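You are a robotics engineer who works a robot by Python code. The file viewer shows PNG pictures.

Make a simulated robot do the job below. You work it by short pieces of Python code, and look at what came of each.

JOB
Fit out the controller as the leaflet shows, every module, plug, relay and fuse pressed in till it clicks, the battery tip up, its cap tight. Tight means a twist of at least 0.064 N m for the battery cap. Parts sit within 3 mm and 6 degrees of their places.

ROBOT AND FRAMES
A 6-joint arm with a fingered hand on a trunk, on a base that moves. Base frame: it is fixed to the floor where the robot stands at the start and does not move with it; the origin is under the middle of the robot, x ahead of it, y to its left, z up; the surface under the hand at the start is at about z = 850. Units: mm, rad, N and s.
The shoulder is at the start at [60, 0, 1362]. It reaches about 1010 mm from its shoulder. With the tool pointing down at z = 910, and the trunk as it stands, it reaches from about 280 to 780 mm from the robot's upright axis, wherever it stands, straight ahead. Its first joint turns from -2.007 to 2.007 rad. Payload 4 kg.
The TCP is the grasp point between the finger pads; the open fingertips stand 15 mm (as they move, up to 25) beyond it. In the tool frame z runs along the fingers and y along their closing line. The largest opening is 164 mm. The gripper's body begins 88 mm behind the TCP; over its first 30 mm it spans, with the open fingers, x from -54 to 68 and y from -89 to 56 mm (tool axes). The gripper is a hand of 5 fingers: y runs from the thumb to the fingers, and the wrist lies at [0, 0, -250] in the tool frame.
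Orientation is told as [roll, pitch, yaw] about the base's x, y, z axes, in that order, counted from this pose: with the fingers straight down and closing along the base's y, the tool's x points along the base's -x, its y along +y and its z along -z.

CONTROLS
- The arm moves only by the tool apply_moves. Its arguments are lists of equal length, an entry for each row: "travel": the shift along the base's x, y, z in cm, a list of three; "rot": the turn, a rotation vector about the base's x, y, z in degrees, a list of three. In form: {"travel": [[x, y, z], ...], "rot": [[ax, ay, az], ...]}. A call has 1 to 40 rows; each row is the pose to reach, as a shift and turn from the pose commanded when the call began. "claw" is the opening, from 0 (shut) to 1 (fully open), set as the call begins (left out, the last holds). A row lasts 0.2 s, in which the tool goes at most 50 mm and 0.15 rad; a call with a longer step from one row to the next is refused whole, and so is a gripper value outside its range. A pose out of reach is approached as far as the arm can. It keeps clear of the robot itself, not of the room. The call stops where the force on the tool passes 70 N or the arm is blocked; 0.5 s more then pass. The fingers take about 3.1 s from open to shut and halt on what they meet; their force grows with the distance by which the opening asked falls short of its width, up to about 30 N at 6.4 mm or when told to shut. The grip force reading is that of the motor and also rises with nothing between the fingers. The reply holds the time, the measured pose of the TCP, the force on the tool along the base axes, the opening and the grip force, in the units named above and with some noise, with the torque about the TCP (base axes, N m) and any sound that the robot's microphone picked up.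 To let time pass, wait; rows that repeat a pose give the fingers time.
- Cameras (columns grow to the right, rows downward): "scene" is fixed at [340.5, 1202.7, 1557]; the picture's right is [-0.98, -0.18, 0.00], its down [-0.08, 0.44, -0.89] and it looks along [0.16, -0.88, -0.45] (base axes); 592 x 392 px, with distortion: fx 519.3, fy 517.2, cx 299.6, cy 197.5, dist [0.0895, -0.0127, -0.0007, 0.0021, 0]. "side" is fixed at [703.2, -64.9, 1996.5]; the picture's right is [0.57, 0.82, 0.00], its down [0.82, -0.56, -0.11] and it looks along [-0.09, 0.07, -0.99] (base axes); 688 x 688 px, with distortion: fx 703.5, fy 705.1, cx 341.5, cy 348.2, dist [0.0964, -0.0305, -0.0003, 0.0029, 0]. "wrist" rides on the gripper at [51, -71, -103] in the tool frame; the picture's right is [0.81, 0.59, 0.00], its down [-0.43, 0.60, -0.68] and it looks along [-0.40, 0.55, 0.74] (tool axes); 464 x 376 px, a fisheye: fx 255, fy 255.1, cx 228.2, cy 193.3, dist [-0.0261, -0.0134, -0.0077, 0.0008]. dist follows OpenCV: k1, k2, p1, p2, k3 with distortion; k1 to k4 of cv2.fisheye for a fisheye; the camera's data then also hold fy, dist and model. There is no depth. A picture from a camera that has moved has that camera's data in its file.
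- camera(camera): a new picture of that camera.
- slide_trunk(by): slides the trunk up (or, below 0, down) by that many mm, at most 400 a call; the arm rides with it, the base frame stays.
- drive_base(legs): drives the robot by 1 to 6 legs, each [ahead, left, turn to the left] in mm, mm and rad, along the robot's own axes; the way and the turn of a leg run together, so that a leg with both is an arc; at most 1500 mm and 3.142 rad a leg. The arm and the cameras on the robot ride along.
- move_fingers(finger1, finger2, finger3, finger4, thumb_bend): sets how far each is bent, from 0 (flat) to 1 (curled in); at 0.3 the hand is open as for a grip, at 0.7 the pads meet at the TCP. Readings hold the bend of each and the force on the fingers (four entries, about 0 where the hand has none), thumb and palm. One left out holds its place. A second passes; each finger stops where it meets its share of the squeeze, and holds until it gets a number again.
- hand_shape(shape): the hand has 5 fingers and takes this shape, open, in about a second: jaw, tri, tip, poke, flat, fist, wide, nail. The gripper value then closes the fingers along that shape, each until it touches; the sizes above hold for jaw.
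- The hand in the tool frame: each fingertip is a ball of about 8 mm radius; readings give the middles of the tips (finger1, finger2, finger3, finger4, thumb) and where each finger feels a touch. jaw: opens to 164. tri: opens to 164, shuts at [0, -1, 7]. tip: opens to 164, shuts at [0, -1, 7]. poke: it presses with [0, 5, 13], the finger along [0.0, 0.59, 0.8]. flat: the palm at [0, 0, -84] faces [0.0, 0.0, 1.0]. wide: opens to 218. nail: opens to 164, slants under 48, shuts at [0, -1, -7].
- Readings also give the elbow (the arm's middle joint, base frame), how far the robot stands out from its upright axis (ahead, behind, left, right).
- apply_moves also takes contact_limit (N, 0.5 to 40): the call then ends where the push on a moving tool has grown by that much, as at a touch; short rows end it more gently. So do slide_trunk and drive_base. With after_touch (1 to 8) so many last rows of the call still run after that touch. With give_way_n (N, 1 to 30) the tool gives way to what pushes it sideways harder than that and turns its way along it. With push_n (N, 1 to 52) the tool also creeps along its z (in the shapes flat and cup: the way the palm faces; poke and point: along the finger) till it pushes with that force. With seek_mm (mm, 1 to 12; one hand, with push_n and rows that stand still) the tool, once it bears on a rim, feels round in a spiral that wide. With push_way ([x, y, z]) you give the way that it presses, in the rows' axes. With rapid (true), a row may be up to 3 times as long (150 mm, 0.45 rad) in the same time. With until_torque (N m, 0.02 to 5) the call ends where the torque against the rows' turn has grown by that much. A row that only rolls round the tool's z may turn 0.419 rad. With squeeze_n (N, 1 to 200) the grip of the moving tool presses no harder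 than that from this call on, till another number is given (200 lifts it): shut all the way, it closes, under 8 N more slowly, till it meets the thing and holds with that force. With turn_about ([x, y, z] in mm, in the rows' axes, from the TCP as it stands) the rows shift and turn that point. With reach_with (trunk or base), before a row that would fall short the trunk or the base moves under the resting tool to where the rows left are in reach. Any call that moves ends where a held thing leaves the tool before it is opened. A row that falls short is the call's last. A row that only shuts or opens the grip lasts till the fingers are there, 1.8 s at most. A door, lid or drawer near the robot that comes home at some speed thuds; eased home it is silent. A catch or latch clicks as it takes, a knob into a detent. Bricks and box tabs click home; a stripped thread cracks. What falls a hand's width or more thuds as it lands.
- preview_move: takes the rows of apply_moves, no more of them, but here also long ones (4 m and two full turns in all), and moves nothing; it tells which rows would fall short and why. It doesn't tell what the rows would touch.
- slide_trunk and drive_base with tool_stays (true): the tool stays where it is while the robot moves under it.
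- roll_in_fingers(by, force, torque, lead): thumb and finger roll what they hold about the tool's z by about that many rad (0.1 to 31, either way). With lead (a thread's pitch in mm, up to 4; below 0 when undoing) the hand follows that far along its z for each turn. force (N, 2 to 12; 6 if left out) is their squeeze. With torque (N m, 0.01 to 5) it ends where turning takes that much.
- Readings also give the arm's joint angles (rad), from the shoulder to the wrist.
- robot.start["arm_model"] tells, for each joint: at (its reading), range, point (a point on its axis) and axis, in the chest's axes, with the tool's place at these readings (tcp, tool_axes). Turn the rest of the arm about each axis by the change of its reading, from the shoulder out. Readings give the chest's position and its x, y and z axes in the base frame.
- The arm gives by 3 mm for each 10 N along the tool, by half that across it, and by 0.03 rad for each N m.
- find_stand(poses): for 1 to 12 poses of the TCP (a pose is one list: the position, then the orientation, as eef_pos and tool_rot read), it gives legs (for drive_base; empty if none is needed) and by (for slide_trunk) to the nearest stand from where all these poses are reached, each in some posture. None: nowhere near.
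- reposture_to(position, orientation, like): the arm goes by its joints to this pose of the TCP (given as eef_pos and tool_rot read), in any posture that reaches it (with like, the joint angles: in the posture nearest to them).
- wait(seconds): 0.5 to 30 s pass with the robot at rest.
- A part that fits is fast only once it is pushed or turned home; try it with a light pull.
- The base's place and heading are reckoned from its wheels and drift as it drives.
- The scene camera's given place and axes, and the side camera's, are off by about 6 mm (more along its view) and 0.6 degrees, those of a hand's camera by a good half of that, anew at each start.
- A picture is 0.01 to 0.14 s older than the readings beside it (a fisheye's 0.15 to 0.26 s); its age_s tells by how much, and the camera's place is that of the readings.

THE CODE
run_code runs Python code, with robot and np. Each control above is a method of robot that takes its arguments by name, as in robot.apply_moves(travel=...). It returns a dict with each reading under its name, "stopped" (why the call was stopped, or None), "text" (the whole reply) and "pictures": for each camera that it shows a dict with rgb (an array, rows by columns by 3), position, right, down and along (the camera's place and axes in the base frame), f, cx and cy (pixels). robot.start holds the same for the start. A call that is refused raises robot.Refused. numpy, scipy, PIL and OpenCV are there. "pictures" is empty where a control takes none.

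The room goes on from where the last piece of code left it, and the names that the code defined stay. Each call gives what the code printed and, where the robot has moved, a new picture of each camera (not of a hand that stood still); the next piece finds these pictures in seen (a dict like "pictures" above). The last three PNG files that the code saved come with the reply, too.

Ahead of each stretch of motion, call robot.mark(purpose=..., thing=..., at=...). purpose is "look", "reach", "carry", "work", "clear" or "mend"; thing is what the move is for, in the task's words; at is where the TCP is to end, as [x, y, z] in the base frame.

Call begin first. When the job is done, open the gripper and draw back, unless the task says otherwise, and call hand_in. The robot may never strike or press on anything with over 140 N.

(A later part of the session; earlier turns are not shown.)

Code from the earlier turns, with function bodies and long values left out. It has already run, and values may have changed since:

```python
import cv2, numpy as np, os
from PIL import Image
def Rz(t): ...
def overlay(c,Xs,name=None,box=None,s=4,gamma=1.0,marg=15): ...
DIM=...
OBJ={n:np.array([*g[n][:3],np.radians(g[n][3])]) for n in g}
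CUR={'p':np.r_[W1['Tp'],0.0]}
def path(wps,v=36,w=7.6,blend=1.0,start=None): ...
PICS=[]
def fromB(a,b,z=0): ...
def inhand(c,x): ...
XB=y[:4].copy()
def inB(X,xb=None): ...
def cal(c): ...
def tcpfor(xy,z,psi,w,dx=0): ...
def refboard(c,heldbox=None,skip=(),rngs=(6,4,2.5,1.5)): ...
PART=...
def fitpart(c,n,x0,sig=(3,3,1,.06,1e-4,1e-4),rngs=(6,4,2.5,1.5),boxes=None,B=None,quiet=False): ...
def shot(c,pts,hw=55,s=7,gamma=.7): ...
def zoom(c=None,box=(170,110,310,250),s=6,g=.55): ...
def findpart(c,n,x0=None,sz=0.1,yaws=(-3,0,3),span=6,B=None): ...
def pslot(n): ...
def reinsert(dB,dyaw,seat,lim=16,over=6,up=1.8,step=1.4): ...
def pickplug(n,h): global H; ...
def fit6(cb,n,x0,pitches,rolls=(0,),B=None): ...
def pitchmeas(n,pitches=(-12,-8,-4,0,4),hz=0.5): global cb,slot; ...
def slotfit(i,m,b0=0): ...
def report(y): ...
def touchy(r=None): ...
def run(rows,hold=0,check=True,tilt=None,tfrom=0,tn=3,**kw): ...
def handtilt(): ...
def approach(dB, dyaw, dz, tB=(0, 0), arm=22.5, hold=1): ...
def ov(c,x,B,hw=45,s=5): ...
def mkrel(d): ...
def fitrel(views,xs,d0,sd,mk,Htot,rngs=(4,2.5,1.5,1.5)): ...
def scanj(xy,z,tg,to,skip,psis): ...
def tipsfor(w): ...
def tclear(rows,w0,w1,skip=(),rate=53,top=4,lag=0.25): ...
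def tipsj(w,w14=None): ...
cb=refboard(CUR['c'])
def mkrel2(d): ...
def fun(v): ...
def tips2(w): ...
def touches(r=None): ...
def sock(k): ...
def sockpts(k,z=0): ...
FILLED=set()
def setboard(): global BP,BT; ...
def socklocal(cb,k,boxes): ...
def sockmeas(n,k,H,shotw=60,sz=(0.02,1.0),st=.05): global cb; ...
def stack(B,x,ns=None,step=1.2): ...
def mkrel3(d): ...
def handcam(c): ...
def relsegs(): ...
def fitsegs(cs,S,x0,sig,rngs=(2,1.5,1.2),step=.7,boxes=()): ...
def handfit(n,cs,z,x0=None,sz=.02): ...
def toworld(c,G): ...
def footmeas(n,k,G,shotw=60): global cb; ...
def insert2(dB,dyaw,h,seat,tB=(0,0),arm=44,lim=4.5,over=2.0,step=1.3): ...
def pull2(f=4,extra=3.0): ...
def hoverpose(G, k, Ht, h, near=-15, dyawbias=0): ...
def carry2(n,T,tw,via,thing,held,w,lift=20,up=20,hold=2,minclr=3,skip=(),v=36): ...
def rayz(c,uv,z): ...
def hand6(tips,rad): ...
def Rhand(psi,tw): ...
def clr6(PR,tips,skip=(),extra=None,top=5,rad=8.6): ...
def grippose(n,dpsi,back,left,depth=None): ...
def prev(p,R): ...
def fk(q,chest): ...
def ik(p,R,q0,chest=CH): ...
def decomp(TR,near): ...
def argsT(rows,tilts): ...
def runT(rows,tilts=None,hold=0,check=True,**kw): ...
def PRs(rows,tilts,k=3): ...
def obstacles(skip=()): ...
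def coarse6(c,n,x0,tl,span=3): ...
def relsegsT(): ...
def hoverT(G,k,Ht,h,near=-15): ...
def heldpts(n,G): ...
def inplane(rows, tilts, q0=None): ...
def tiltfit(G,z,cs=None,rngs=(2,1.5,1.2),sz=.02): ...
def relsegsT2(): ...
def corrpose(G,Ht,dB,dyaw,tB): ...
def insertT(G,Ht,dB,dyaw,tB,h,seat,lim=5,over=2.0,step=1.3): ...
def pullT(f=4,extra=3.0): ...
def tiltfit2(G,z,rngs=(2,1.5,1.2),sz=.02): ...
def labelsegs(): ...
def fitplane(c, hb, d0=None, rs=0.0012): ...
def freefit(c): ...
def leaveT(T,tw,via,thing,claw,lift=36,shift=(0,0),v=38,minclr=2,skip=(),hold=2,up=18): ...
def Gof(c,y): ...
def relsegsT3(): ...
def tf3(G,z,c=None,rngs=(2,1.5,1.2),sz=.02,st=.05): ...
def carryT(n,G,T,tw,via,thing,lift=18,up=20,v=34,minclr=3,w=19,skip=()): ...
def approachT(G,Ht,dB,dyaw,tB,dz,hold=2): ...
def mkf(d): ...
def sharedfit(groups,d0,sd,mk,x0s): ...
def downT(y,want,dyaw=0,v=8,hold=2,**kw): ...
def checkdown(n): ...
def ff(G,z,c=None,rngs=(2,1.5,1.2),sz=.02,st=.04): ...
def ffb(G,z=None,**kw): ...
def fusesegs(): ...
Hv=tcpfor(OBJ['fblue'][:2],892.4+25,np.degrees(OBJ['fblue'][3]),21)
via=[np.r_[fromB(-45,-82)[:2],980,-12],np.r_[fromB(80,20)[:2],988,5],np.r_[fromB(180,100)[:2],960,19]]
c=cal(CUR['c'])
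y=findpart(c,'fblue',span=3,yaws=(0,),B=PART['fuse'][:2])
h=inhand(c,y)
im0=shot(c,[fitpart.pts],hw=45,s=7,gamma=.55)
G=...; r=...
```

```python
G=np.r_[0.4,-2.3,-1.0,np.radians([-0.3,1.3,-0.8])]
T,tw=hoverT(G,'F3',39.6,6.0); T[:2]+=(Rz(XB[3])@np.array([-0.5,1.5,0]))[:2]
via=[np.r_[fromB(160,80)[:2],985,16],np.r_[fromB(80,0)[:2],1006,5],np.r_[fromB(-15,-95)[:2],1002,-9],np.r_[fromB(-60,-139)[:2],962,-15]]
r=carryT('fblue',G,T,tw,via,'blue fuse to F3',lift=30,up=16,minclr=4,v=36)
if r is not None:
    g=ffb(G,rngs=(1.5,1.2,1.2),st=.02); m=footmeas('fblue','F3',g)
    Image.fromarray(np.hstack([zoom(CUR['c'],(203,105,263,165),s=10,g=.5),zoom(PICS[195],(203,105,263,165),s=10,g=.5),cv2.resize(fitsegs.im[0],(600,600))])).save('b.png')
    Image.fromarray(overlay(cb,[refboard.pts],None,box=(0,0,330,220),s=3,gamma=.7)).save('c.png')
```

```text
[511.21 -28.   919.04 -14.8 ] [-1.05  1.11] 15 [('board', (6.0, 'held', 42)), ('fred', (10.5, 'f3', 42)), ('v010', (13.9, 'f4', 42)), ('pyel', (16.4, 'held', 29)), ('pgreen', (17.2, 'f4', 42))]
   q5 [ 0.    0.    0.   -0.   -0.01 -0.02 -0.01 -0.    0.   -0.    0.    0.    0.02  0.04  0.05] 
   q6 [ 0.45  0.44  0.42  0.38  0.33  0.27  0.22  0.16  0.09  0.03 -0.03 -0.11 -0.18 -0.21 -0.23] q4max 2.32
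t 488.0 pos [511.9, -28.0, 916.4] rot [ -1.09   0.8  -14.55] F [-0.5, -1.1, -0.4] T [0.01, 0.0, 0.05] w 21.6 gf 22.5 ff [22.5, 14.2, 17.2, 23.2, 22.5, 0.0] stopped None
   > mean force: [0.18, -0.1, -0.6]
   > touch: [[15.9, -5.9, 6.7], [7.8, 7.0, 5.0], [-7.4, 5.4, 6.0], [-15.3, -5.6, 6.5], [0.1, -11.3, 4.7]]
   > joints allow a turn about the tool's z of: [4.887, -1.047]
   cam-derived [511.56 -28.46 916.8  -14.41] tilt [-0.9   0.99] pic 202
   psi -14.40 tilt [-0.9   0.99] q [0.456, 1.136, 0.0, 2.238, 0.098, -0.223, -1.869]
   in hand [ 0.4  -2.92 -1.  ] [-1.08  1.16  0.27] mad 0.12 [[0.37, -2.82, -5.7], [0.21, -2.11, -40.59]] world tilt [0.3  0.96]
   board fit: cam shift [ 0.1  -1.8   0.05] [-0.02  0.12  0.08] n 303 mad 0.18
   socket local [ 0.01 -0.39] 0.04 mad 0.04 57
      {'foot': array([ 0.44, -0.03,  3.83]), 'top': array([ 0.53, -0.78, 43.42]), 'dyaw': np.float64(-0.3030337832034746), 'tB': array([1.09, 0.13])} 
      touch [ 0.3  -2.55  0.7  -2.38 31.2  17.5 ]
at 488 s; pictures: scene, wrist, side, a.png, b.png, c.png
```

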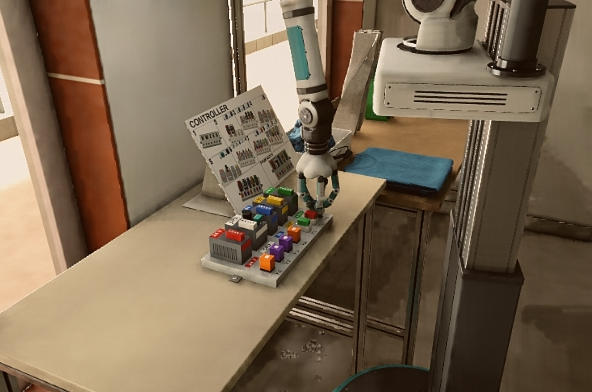

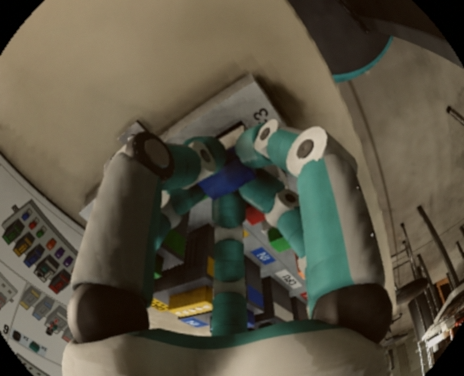

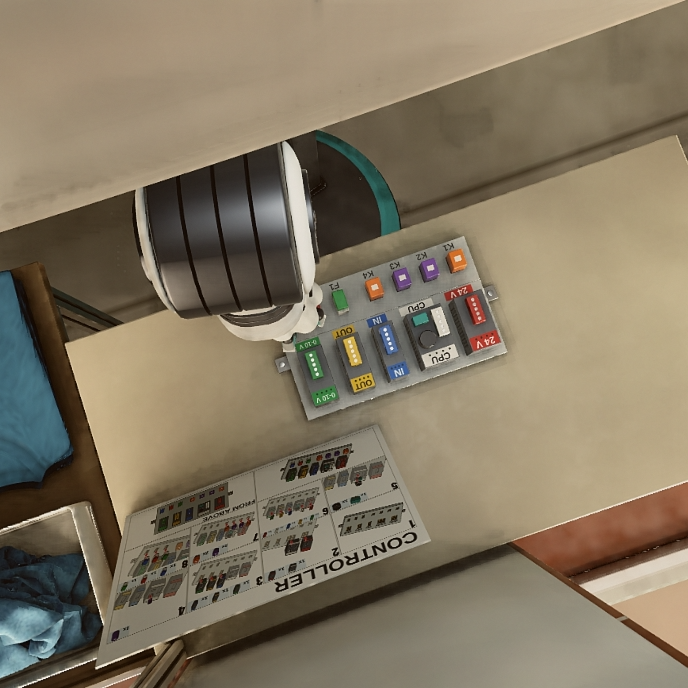

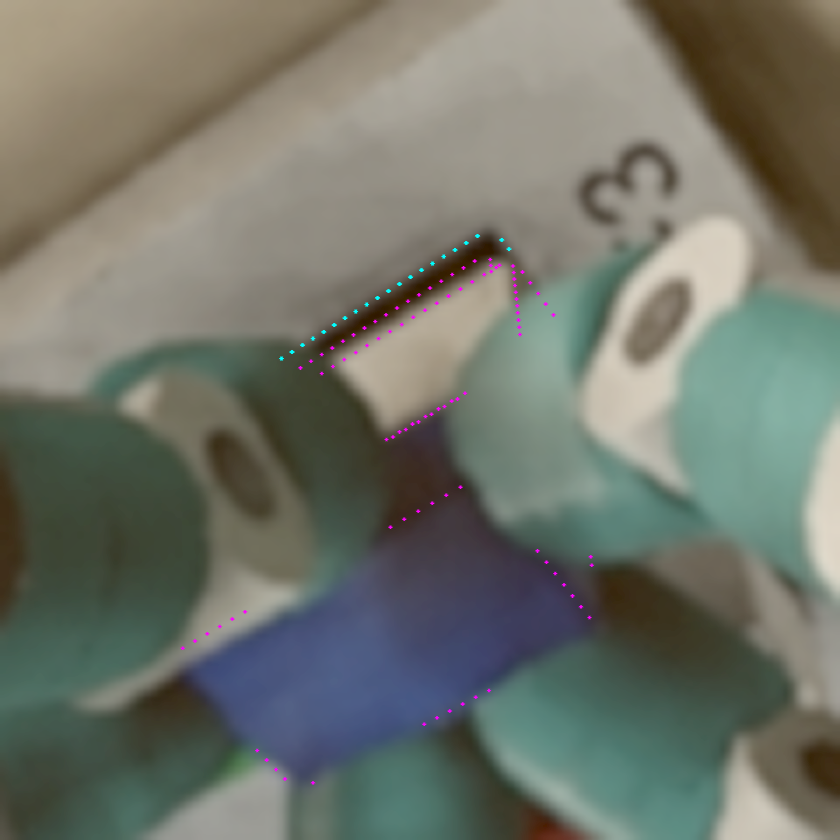

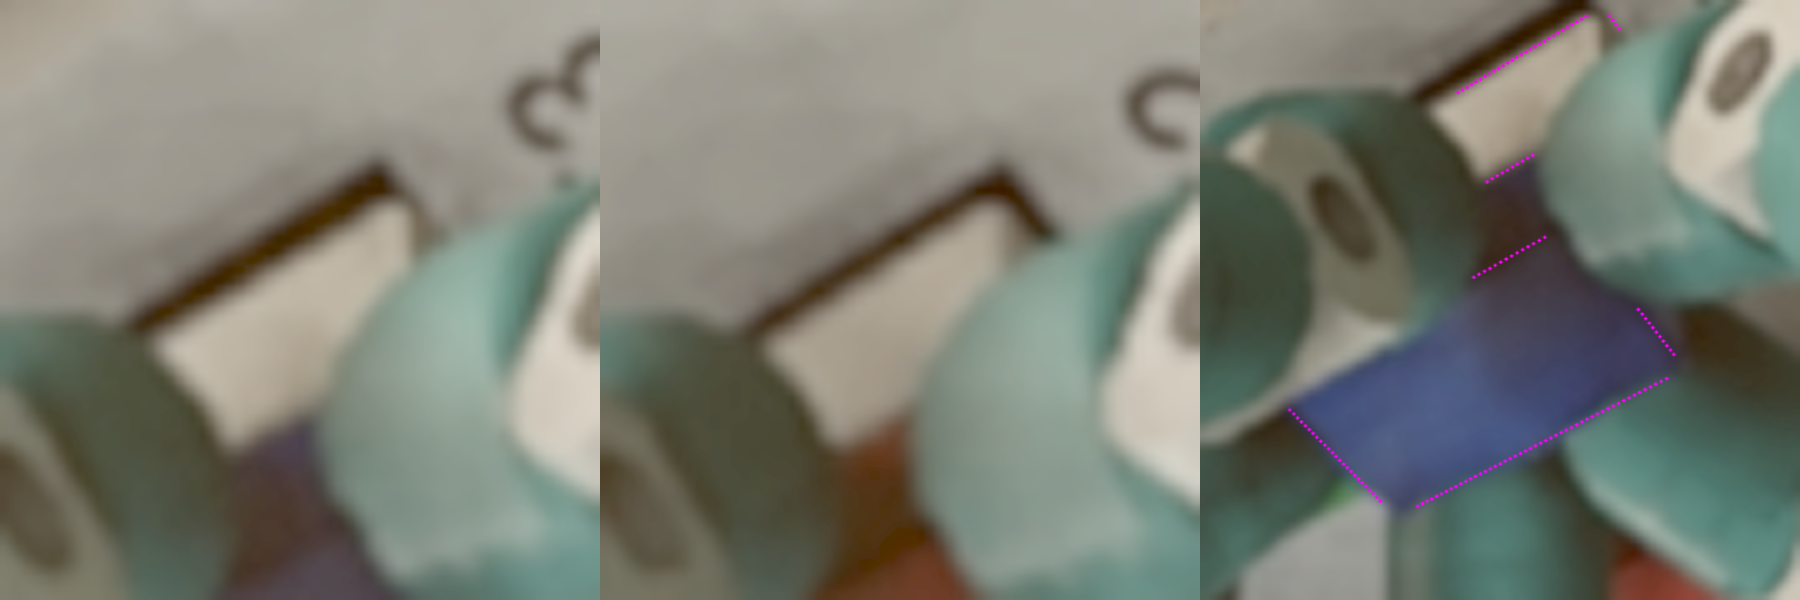

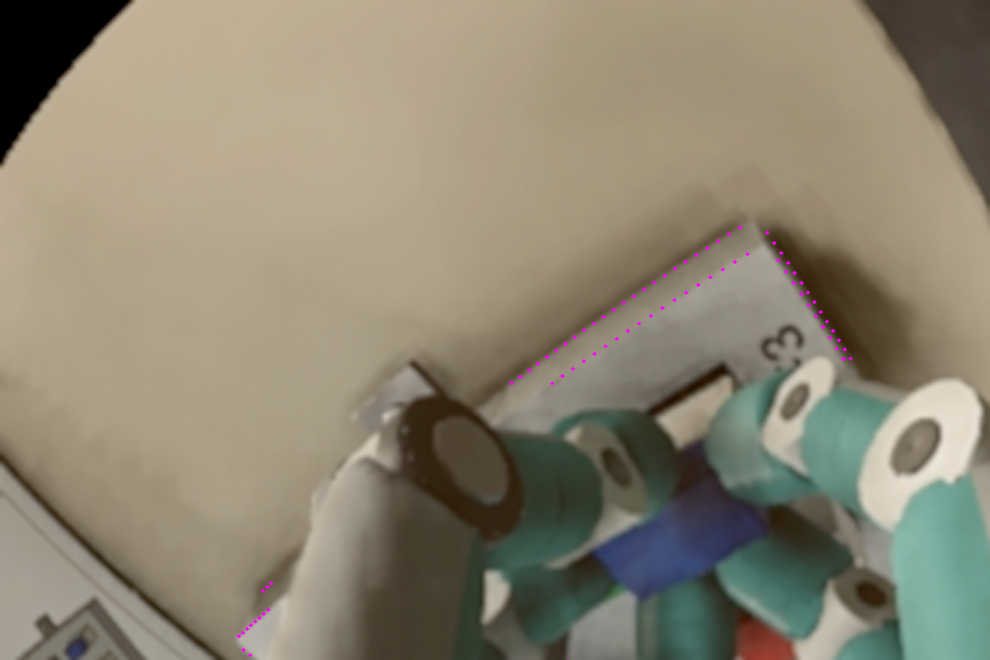

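```python
G=g.copy()
robot.mark(purpose='work',thing='blue fuse into F3',at=[511.,-29.,904.])
r=insertT(G,39.6,(-0.2,0.0),0,(-0.5,0),3.8,8,lim=5)
m=footmeas('fblue','F3',G)
```

```text
t 490.4 pos [511.9, -26.6, 911.9] rot [ -1.6    0.74 -14.55] F [0.3, -0.1, -1.6] T [-0.06, -0.02, 0.01] w 21.6 gf 21.5 ff [22.5, 13.9, 17.3, 23.2, 24.3, 0.1] stopped stopped in row 10: the force on the tool changed by as much as was asked; the commanded pose now lies on the row's line, as far along as the tool got
   > touch: [[15.0, -6.6, 6.2], [8.0, 7.4, 5.5], [-8.6, 6.0, 6.0], [-14.7, -6.0, 5.7], [-0.3, -11.0, 4.4]]
   > joints allow a turn about the tool's z of: [4.887, -1.047]
   > stopped in row 10: the force on the tool changed by as much as was asked; the commanded pose now lies on the row's line, as far along as the tool got
   cam-derived [510.08 -27.94 911.82 -14.49] tilt [-1.38  1.02] pic 203
   psi -14.48 tilt [-1.38  1.02] q [0.443, 1.155, 0.0, 2.227, 0.127, -0.239, -1.885]
   sunk 5.0 of 11.8 no sound
   board fit: cam shift [ 1.59 -0.81 -1.3 ] [-0.08  0.14  0.19] n 284 mad 0.18
   socket local [0.  0.8] -0.14 mad 0.08 42
      {'foot': array([ 0.14, -0.12, -2.49]), 'top': array([ 0.17, -0.51, 37.11]), 'dyaw': np.float64(-0.2766502057376101), 'tB': array([0.56, 0.03])} 
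      touch [ 0.15 -2.15  0.7  -2.48 29.7  17.7 ]
at 490 s; pictures: scene, wrist, side, a.png
```

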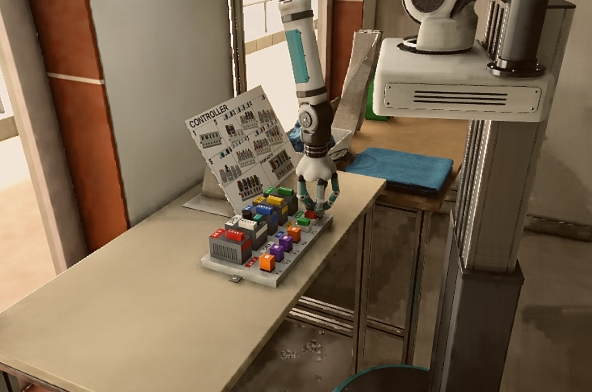

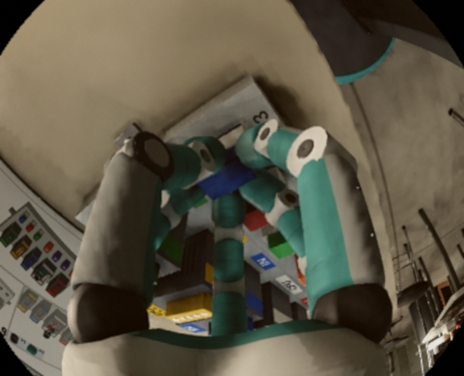

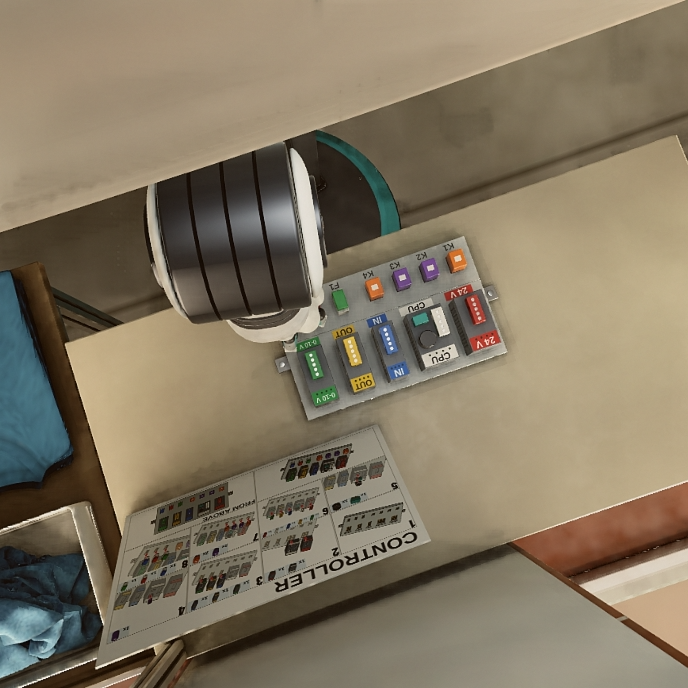

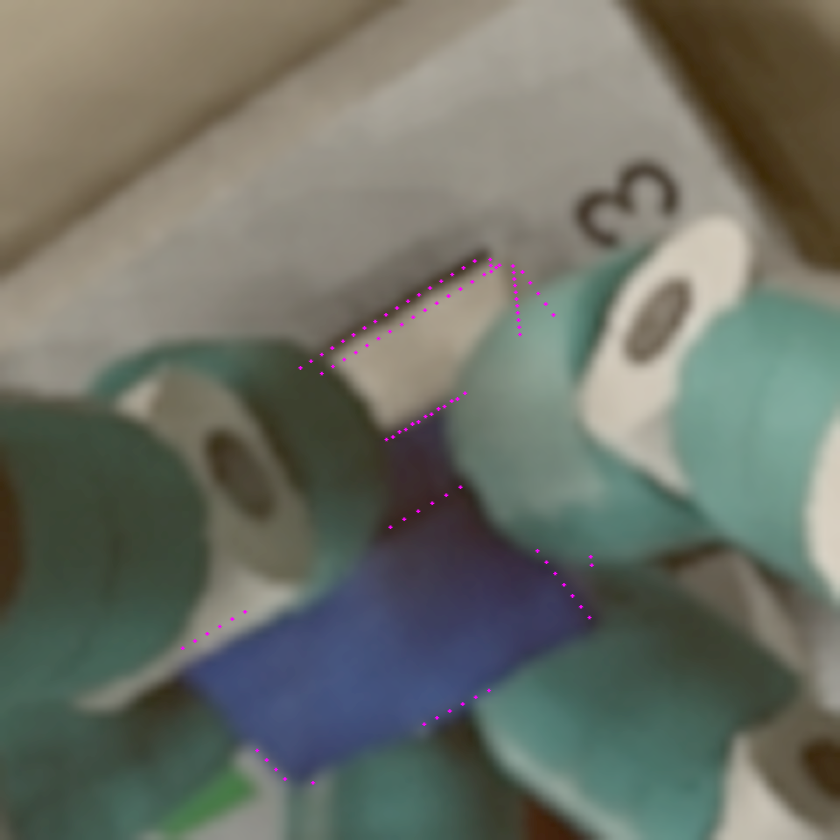

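```python
robot.mark(purpose='work',thing='blue fuse',at=[511.,-27.5,904.])
r=insertT(G,39.6,(0,0),0,(0,0),0,5.2,lim=21,over=8,step=1.6)
print(r['text'][-500:])
if 'snap' in r['text'] or 'click' in r['text']:
    r=pullT()
    print(r['text'][-400:])
```

```text
t 492.8 pos [511.9, -27.3, 904.6] rot [ -1.6    0.74 -14.67] F [-1.8, -2.3, 2.2] T [-0.06, 0.07, -0.02] w 21.7 gf 21.8 ff [23.9, 15.0, 17.2, 22.3, 20.1, 0.1] stopped stopped in row 9: the force on the tool changed by as much as was asked; the commanded pose now lies on the row's line, as far along as the tool got
   > touch: [[16.2, -6.2, 7.4], [7.4, 7.0, 4.8], [-7.2, 6.9, 4.4], [-14.8, -5.7, 6.4], [-0.5, -11.0, 5.0]]
   > joints allow a turn about the tool's z of: [4.887, -1.047]
   > heard: snap
   > stopped in row 9: the force on the tool changed by as much as was asked; the commanded pose now lies on the row's line, as far along as the tool got
   cam-derived [510.92 -28.07 905.   -14.63] tilt [-1.42  1.17] pic 204
   psi -14.62 tilt [-1.42  1.17] q [0.443, 1.175, 0.0, 2.211, 0.131, -0.241, -1.887]
   sunk 6.8 of 5.2 SNAP
.887]
elbow: [570.4, -47.0, 1556.5]
joints allow a turn about the tool's z of: [4.887, -1.047]
trunk travel left (down, up): [-985.0, 5.0]
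robot x, y, heading: [200.3, 101.6, -0.001]
stands out: [447.0, 340.0, 308.0, 308.0]
chest position: [203.2, 99.9, 1455.7]
chest axes: [[1.0, 0.0, -0.0009], [0.0, 1.0, 0.0001], [0.0009, -0.0001, 1.0]]
heard: snap
stopped in row 9: the force on the tool changed by as much as was asked; the commanded pose now lies on the row's line, as far along as the tool got
t 493.9 pos [511.9, -27.2, 904.9] rot [ -1.72   0.74 -14.55] F [-0.5, -0.4, -1.6] T [-0.04, -0.02, 0.03] w 21.3 gf 22.1 ff [21.9, 14.4, 17.1, 21.3, 19.9, 0.0] stopped stopped in row 3: the force on the tool changed by as much as was asked; the commanded pose now lies on the row's line, as far along as the tool got
   > touch: [[15.0, -6.4, 6.6], [7.4, 6.5, 5.5], [-7.1, 7.2, 4.4], [-15.1, -5.8, 5.6], [0.8, -11.2, 5.2]]
   > joints allow a turn about the tool's z of: [4.887, -1.047]
   > stopped in row 3: the force on the tool changed by as much as was asked; the commanded pose now lies on the row's line, as far along as the tool got
   cam-derived [511.   -27.92 905.25 -14.63] tilt [-1.5   1.24] pic 205
   psi -14.61 tilt [-1.5   1.24] q [0.442, 1.173, 0.0, 2.213, 0.136, -0.241, -1.892]
   rose 0.25 Fz -1.6
.047]
trunk travel left (down, up): [-984.0, 6.0]
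robot x, y, heading: [200.3, 101.6, -0.001]
stands out: [448.0, 340.0, 308.0, 308.0]
chest position: [203.9, 100.0, 1455.8]
chest axes: [[1.0, 0.0001, -0.0013], [-0.0001, 1.0, 0.0], [0.0013, 0.0, 1.0]]
stopped in row 3: the force on the tool changed by as much as was asked; the commanded pose now lies on the row's line, as far along as the tool got
at 494 s; pictures: scene, wrist, side
```

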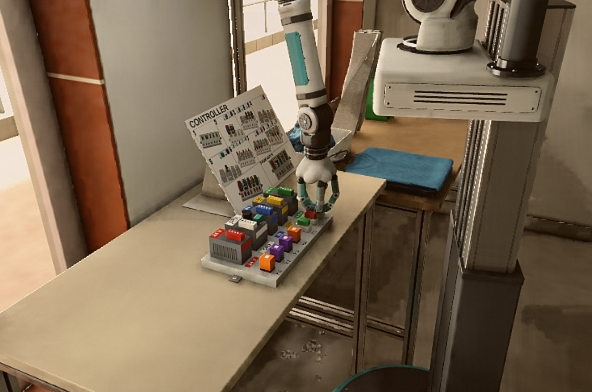

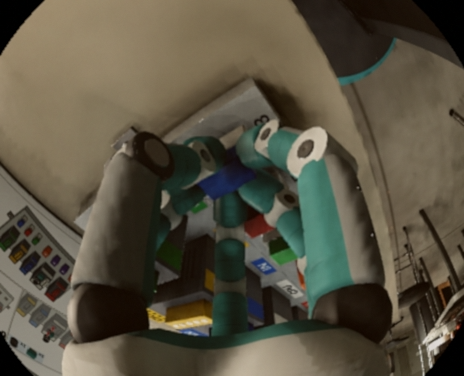

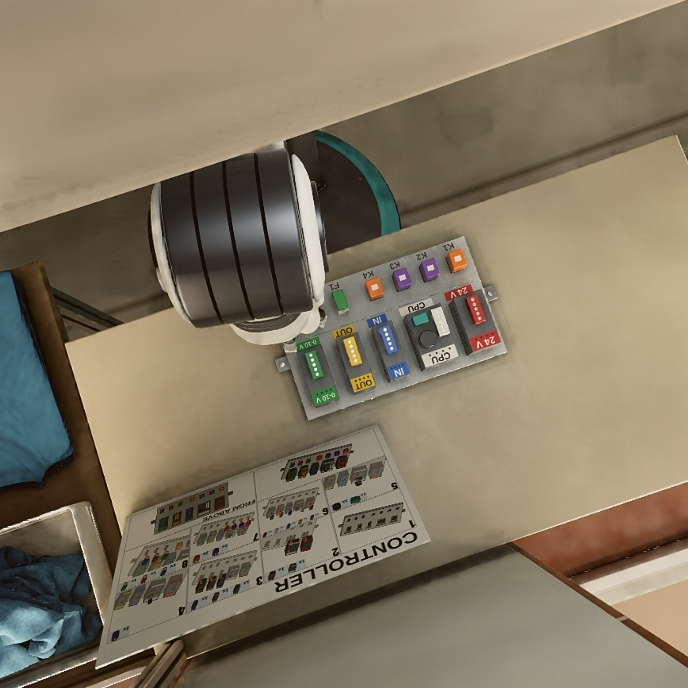

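```python
try:
    footmeas('fblue','F3',G)
except Exception as e: print('fm',e)
OBJ['fblue']=np.r_[sock('F3')+[0,0,31.5],XB[3]]; DIM['fblue']=(29.5,17.5,31.5)
print(XB, sock('F3'), inB(CUR['p'][:3]) if True else '')
p=CUR['p'].copy()
print(fromB(-40,-230), fromB(-70,-200))
import dis
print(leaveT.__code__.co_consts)
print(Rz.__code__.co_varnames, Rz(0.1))
```

```text
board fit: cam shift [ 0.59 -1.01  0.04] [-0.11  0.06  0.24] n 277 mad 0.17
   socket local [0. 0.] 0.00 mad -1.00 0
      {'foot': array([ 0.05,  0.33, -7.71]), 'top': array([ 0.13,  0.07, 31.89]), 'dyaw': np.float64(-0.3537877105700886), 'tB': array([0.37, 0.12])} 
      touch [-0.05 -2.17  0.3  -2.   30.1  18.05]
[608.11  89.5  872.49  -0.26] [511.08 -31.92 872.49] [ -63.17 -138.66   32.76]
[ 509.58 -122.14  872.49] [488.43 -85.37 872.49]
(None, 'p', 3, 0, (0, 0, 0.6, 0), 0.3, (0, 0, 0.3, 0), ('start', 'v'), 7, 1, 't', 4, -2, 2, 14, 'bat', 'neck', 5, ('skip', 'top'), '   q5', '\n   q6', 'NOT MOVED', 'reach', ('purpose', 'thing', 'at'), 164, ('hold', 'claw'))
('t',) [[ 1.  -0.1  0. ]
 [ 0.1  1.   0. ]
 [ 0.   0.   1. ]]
at 494 s; pictures: a.png
```

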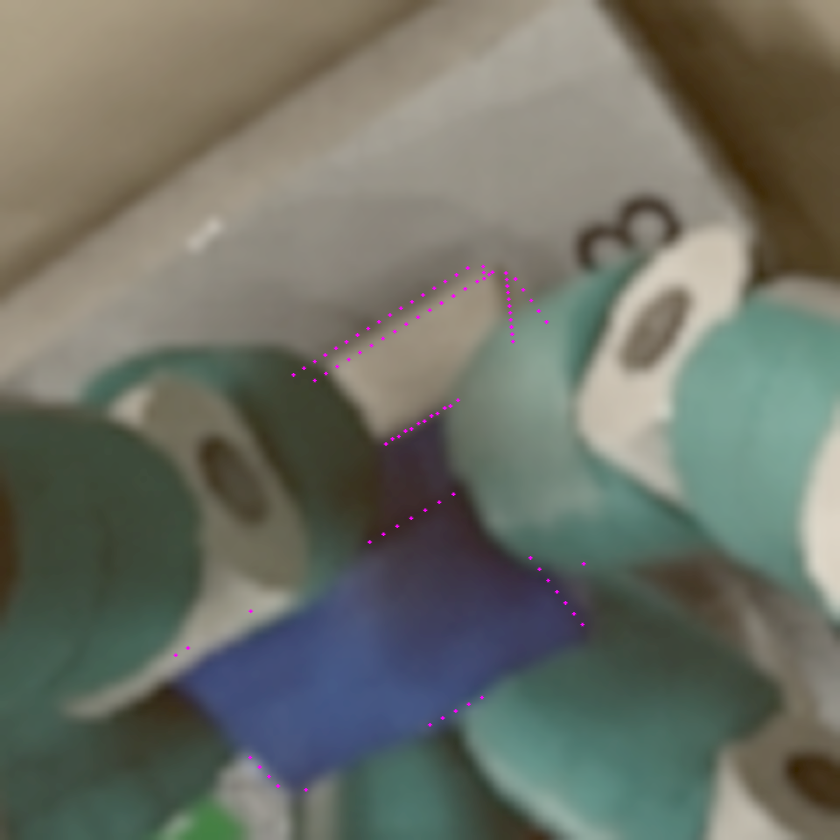

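```python
p=CUR['p'].copy()
sh=np.r_[(Rz(XB[3])@[-0.3,-2,0])[:2],0,0]
r0=np.array([p+sh*0.5+[0,0,0.3,0],p+sh+[0,0,0.6,0],p+sh+[0,0,1.0,0]])
up=p+sh+[0,0,48,0]
rowsA=np.vstack([r0,path([up],v=18,start=r0[-1])])
tA=np.tile(CUR['t'],(len(rowsA),1))
tA2,Q=inplane(rowsA,tA)
print(rowsA.round(1)); print(tA2.round(2)); print(Q[:,4].round(2),Q[:,5].round(2))
print(clr6(PRs(rowsA,tA)[6:],tipsj(37),skip=['bat','neck'],top=6))
end=np.r_[fromB(-50,-225)[:2],1030,p[3]]
rowsB=path([up+[0,0,35,0],end],v=32,start=rowsA[-1])
print(rowsB.round(1))
tB_=np.tile(CUR['t'],(len(rowsB),1))
allr=np.vstack([rowsA,rowsB]); allt=np.vstack([tA,tB_])
t2,Q=inplane(allr,allt); print(t2.round(2)); print(Q[:,4].round(2),Q[:,5].round(2))
print(clr6(PRs(allr,allt)[3*len(rowsA)+3:],tipsj(164),skip=['bat','neck'],top=6))
```

```text
[[510.6 -28.8 905.6 -14.6]
 [510.2 -29.8 905.9 -14.6]
 [510.2 -29.8 906.3 -14.6]
 [510.2 -29.8 911.4 -14.6]
 [510.2 -29.8 923.  -14.6]
 [510.2 -29.8 937.8 -14.6]
 [510.2 -29.8 948.7 -14.6]
 [510.2 -29.8 953.3 -14.6]]
[[-0.69  0.79]
 [-0.69  0.79]
 [-0.68  0.78]
 [-0.64  0.76]
 [-0.52  0.7 ]
 [-0.36  0.61]
 [-0.23  0.54]
 [-0.18  0.51]]
[0.07 0.07 0.07 0.07 0.06 0.05 0.04 0.04] [-0.24 -0.24 -0.24 -0.24 -0.23 -0.21 -0.2  -0.19]
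[('fred', (-2.6, 'f3', 0)), ('fblue', (0.4, 'f4', 0)), ('v010', (6.0, 'f4', 0)), ('pgreen', (14.5, 'f4', 0)), ('board', (17.0, 'f3', 0)), ('out', (22.7, 'f3', 0))]
[[ 510.1  -30.2  963.8  -14.6]
 [ 509.6  -35.6  984.8  -14.6]
 [ 507.2  -58.  1002.   -14.6]
 [ 504.3  -85.7 1015.7  -14.6]
 [ 502.1 -106.2 1025.8  -14.6]
 [ 501.2 -114.7 1030.   -14.6]]
[[-0.69  0.79]
 [-0.69  0.79]
 [-0.68  0.78]
 [-0.64  0.76]
 [-0.52  0.7 ]
 [-0.36  0.61]
 [-0.23  0.54]
 [-0.18  0.51]
 [-0.05  0.45]
 [ 0.14  0.31]
 [ 0.11  0.16]
 [ 0.02  0.03]
 [-0.05 -0.06]
 [-0.08 -0.09]]
[ 0.07  0.07  0.07  0.07  0.06  0.05  0.04  0.04  0.03  0.01  0.    0.01  0.12 -0.03] [-0.24 -0.24 -0.24 -0.24 -0.23 -0.21 -0.2  -0.19 -0.18 -0.15 -0.1  -0.05 -0.    0.01]
[('pyel', (15.5, 'f3', 0)), ('out', (26.2, 'f3', 0)), ('pgreen', (29.8, 'f4', 0)), ('v010', (33.4, 'f4', 0)), ('mIN', (46.2, 'f3', 0)), ('pblue', (47.0, 'f3', 0))]
at 494 s; pictures: none, as the robot has not moved
```

```python
for w in (29,31,33,35):
  for sb in (-1.5,-2.5,-3.5,-4.5):
    sh=np.r_[(Rz(XB[3])@[-0.3,sb,0])[:2],0,0]
    rr=np.array([p+sh+[0,0,z,0] for z in (0.6,1,5,10,20)])
    c=dict(clr6(PRs(rr,np.tile(CUR['t'],(5,1)))[3:],tipsj(w),skip=['bat','neck'],top=4))
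    print(w,sb,c.get('fred'),c.get('fblue'))
print(tipsj(31))
```

```text
29 -1.5 (-1.5, 'f3', 0) (-3.4, 'f4', 5)
29 -2.5 (-0.6, 'f3', 0) (-3.4, 'f4', 5)
29 -3.5 (0.3, 'f3', 0) (-3.4, 'f4', 5)
29 -4.5 (1.1, 'f3', 0) (-3.4, 'f4', 5)
31 -1.5 (-2.0, 'f3', 0) (-2.5, 'f4', 0)
31 -2.5 (-1.2, 'f3', 0) (-2.5, 'f4', 0)
31 -3.5 (-0.3, 'f3', 0) (-2.5, 'f4', 0)
31 -4.5 (0.6, 'f3', 0) (-2.5, 'f4', 0)
33 -1.5 (-2.5, 'f3', 0) (-1.5, 'f4', 5)
33 -2.5 (-1.7, 'f3', 0) (-1.5, 'f4', 5)
33 -3.5 (-0.8, 'f3', 0) (-1.5, 'f4', 5)
33 -4.5 (0.1, 'f3', 0) (-1.5, 'f4', 5)
35 -1.5 (-2.8, 'f3', 0) (-0.6, 'f4', 0)
35 -2.5 (-2.1, 'f3', 0) (-0.6, 'f4', 0)
35 -3.5 (-1.3, 'f3', 0) (-0.6, 'f4', 0)
35 -4.5 (-0.4, 'f3', 0) (-0.6, 'f4', 0)
[[np.float64(22.349828132936107), np.float64(-7.261899367811264), 7.0], [np.float64(13.812953428873119), np.float64(19.011899367811264), 7.0], [np.float64(-13.812953428873117), np.float64(19.011899367811264), 7.0], [np.float64(-22.34982813293611), np.float64(-7.261899367811261), 7.0], [np.float64(1.43895998899814e-15), np.float64(-23.5), 7.0]]
at 494 s; pictures: none, as the robot has not moved
```

```python
sh=np.r_[(Rz(XB[3])@[-0.3,-4,0])[:2],0,0]
r0=np.array([p+sh*0.15+[0,0,0.2,0],p+sh*0.55+[0,0,0.5,0],p+sh+[0,0,1.0,0]])
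up=p+sh+[0,0,50,0]
rowsA=np.vstack([r0,path([up],v=18,start=r0[-1])])
tA=np.tile(CUR['t'],(len(rowsA),1))
tI,Q=inplane(rowsA,tA)
k=np.clip((np.arange(len(rowsA))-3)/4,0,1)[:,None]
tA=tA*(1-k)+tI*k
robot.mark(purpose='clear',thing='blue fuse',at=[float(v) for v in up[:3]])
r=runT(rowsA,tA,hold=0,claw=36/164)
```

```text
t 496.6 pos [511.4, -31.0, 953.3] rot [ -0.34   0.52 -14.5 ] F [-0.6, -0.2, 0.2] T [0.0, -0.04, 0.0] w 35.8 gf 0.0 ff [0.1, 0.1, 0.0, 0.1, 0.0, 0.0] stopped None
   > joints allow a turn about the tool's z of: [4.887, -1.222]
   cam-derived [511.21 -31.77 955.44 -14.5 ] tilt [-0.24  0.63] pic 206
   psi -14.50 tilt [-0.24  0.63] q [0.475, 1.016, 0.0, 2.316, 0.049, -0.183, -1.84]
at 497 s; pictures: scene, wrist, side
```

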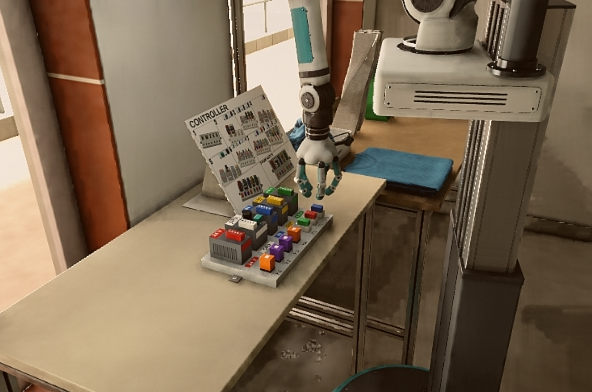

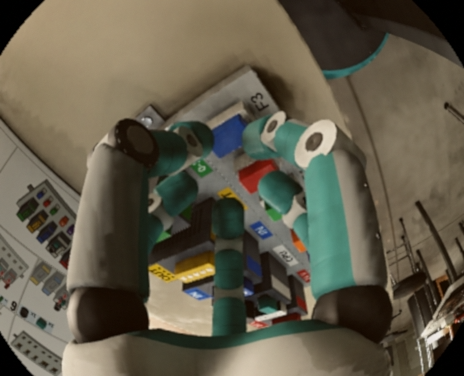

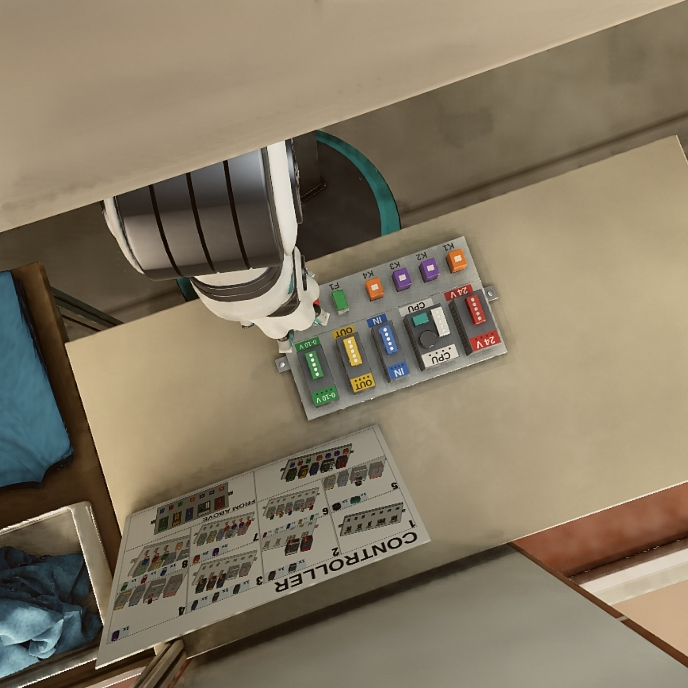

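```python
p=CUR['p'].copy()
end=np.r_[fromB(-85,-240)[:2],1005,p[3]]
rowsB=path([p+[0,0,30,0],end],v=28)
tB_=np.tile(CUR['t'],(len(rowsB),1))
t2,Q=inplane(rowsB,tB_); print(rowsB.round(0),Q[:,4].round(2),Q[:,5].round(2), np.hypot(*(end[:2]-[200,101])))
cl=clr6(PRs(rowsB,t2)[3:],tipsj(164),skip=['bat','neck'],top=4); print(cl)
if cl[0][1][0]>5 and np.abs(Q[:,4]).max()<0.3:
    robot.mark(purpose='clear',thing='controller',at=[float(v) for v in end[:3]])
    r=runT(rowsB,t2,hold=0,claw=1.0)
```

```text
[[ 509.  -32.  964.  -15.]
 [ 507.  -36.  980.  -15.]
 [ 499.  -53.  990.  -15.]
 [ 487.  -75.  995.  -15.]
 [ 476.  -97. 1000.  -15.]
 [ 467. -113. 1003.  -15.]
 [ 464. -120. 1005.  -15.]] [0.01 0.   0.   0.   0.   0.01 0.01] [-0.18 -0.16 -0.14 -0.12 -0.1  -0.08 -0.07] 343.97881642485675
[('pyel', (16.8, 'f3', 0)), ('out', (27.4, 'f3', 0)), ('pgreen', (30.1, 'f4', 0)), ('v010', (32.5, 'f4', 0))]
t 499.1 pos [463.8, -117.4, 1005.8] rot [  0.34   0.52 -14.55] F [0.2, -0.1, -0.1] T [0.0, 0.01, 0.0] w 164.0 gf 0.0 ff [0.0, 0.1, 0.1, 0.0, 0.0, 0.1] stopped None
   > joints allow a turn about the tool's z of: [5.236, -0.873]
   cam-derived [ 464.14 -117.31 1005.45  -14.66] tilt [0.29 0.37] pic 207
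   psi -14.66 tilt [0.29 0.37] q [0.82, 0.846, 0.0, 2.372, 0.007, -0.07, -2.143]
at 499 s; pictures: scene, wrist, side
```

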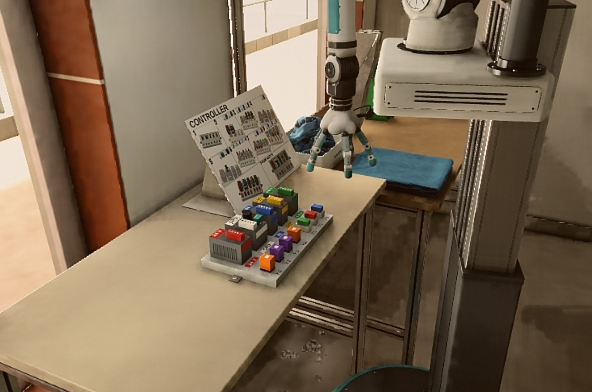

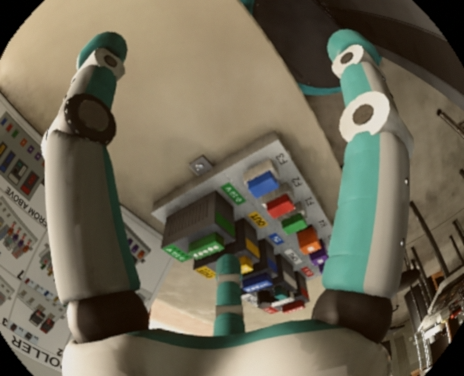

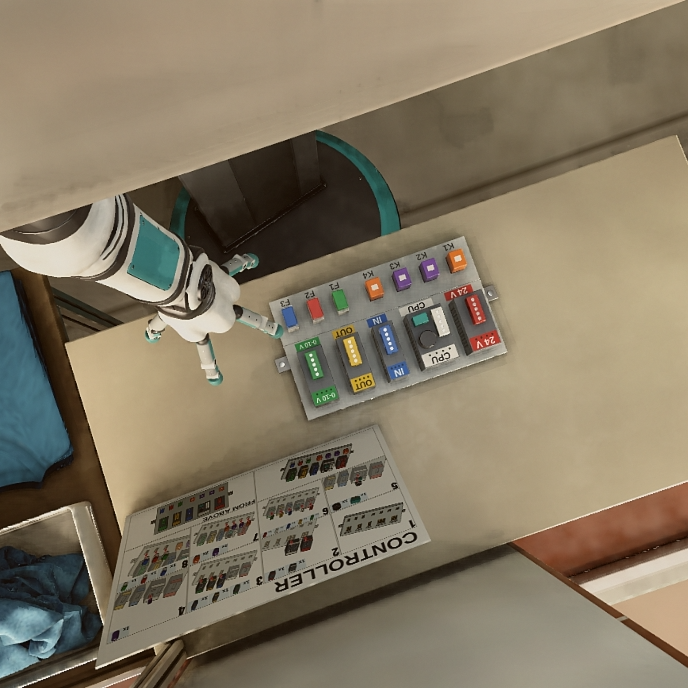

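```python
from PIL import Image
import cv2
def avg(cam,n=10):
    return np.mean([robot.camera(camera=cam)['pictures'][cam]['rgb'].astype(float) for _ in range(n)],0)
S=avg('side'); C=avg('scene')
def crop(A,box,k,rot=0):
    im=Image.fromarray(np.clip(A,0,255).astype(np.uint8)).crop(box)
    im=im.resize((im.width*k,im.height*k),Image.LANCZOS)
    return im.rotate(rot,resample=Image.BICUBIC) if rot else im
a=crop(S,(255,220,525,435),4,160)
b=crop(S,(135,460,275,560),7,160)
crop(C,(190,175,345,295),7).save('c.png')
a.save('a.png'); b.save('b.png')
```

```text
at 499 s; pictures: c.png, a.png, b.png
```

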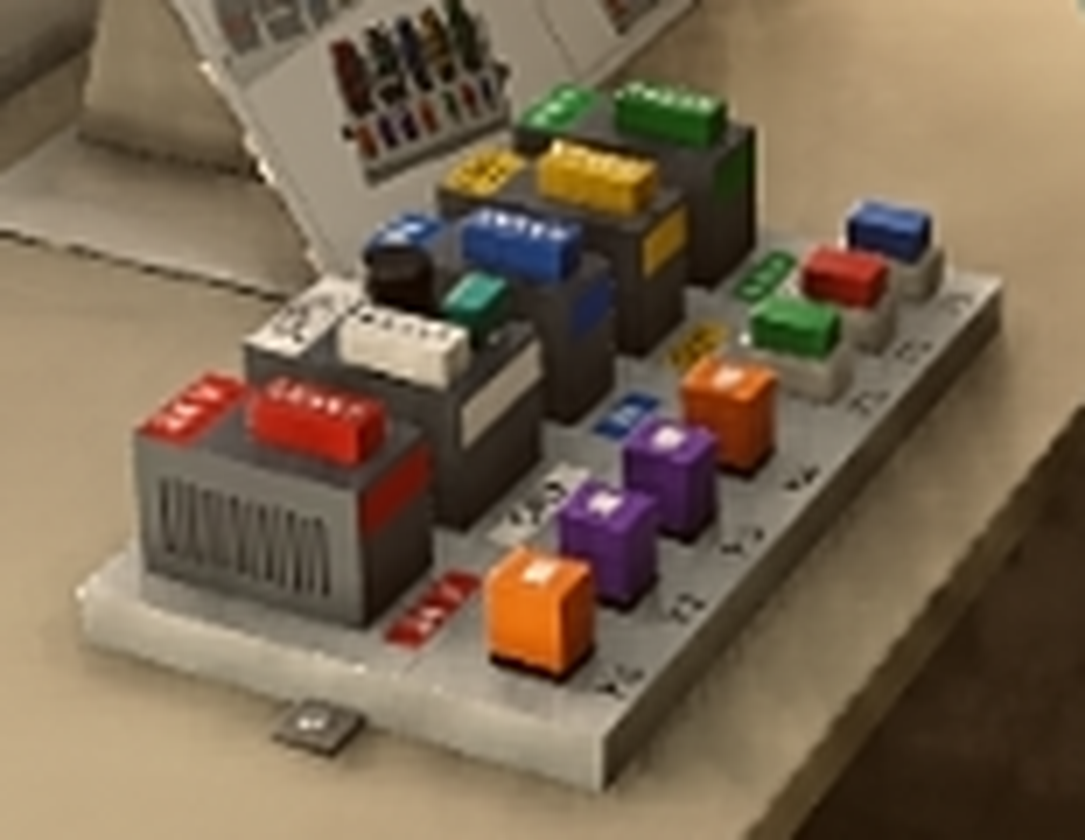

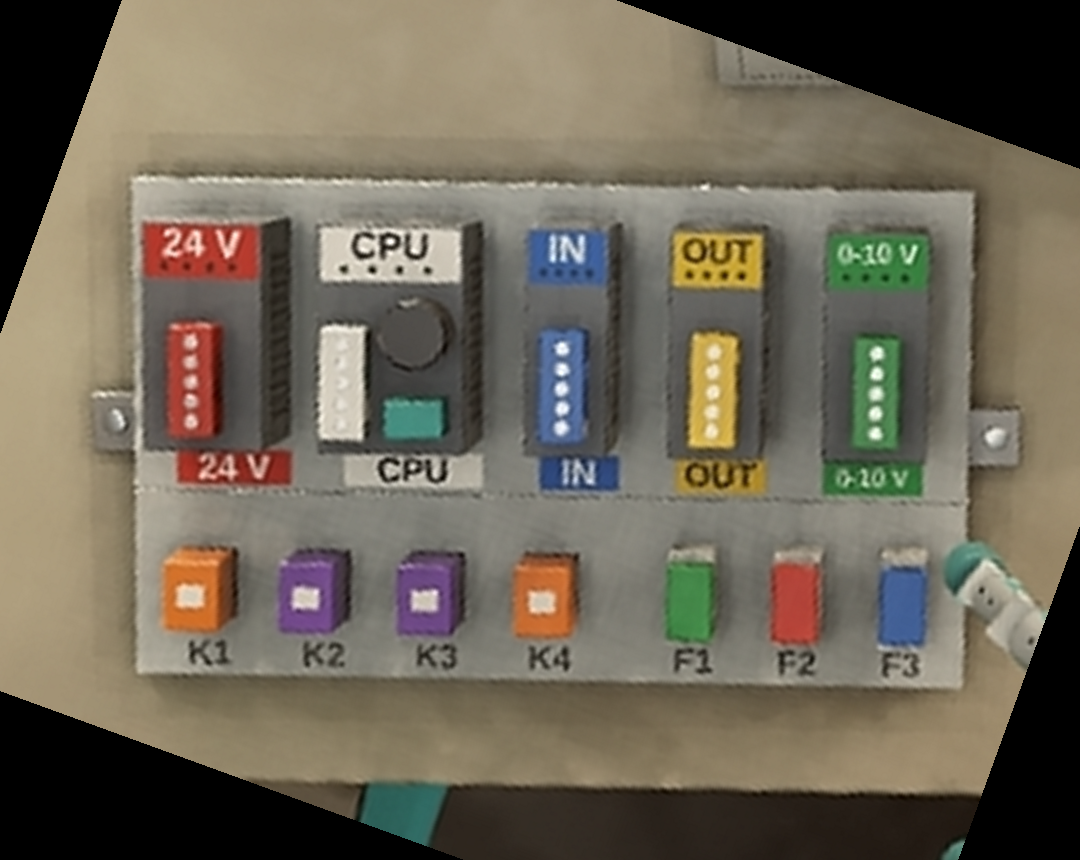

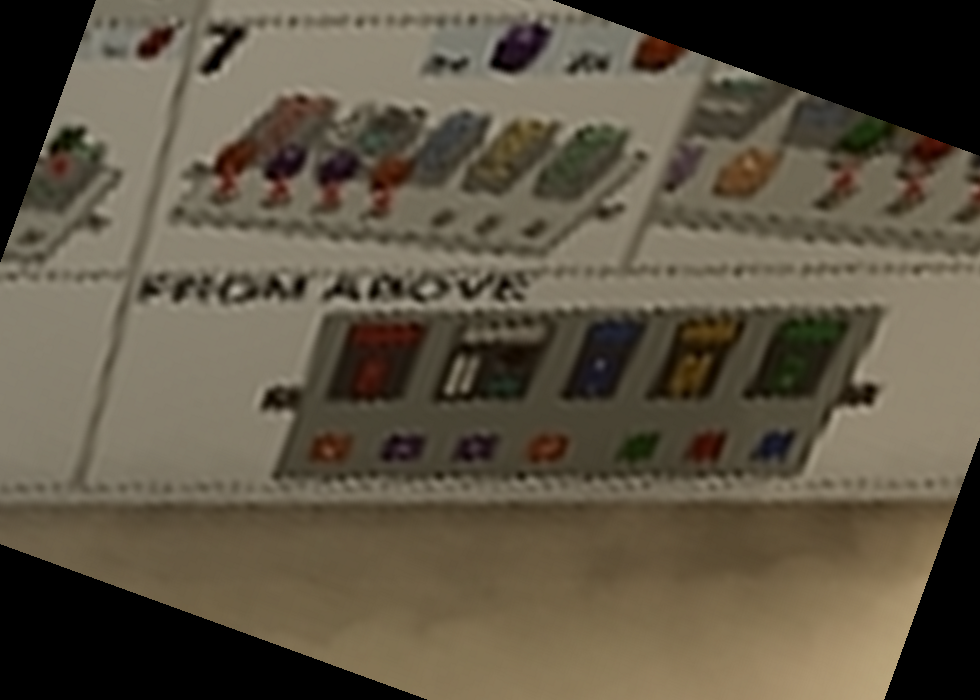

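Request:
hand_in()

```text
Handed in.
```

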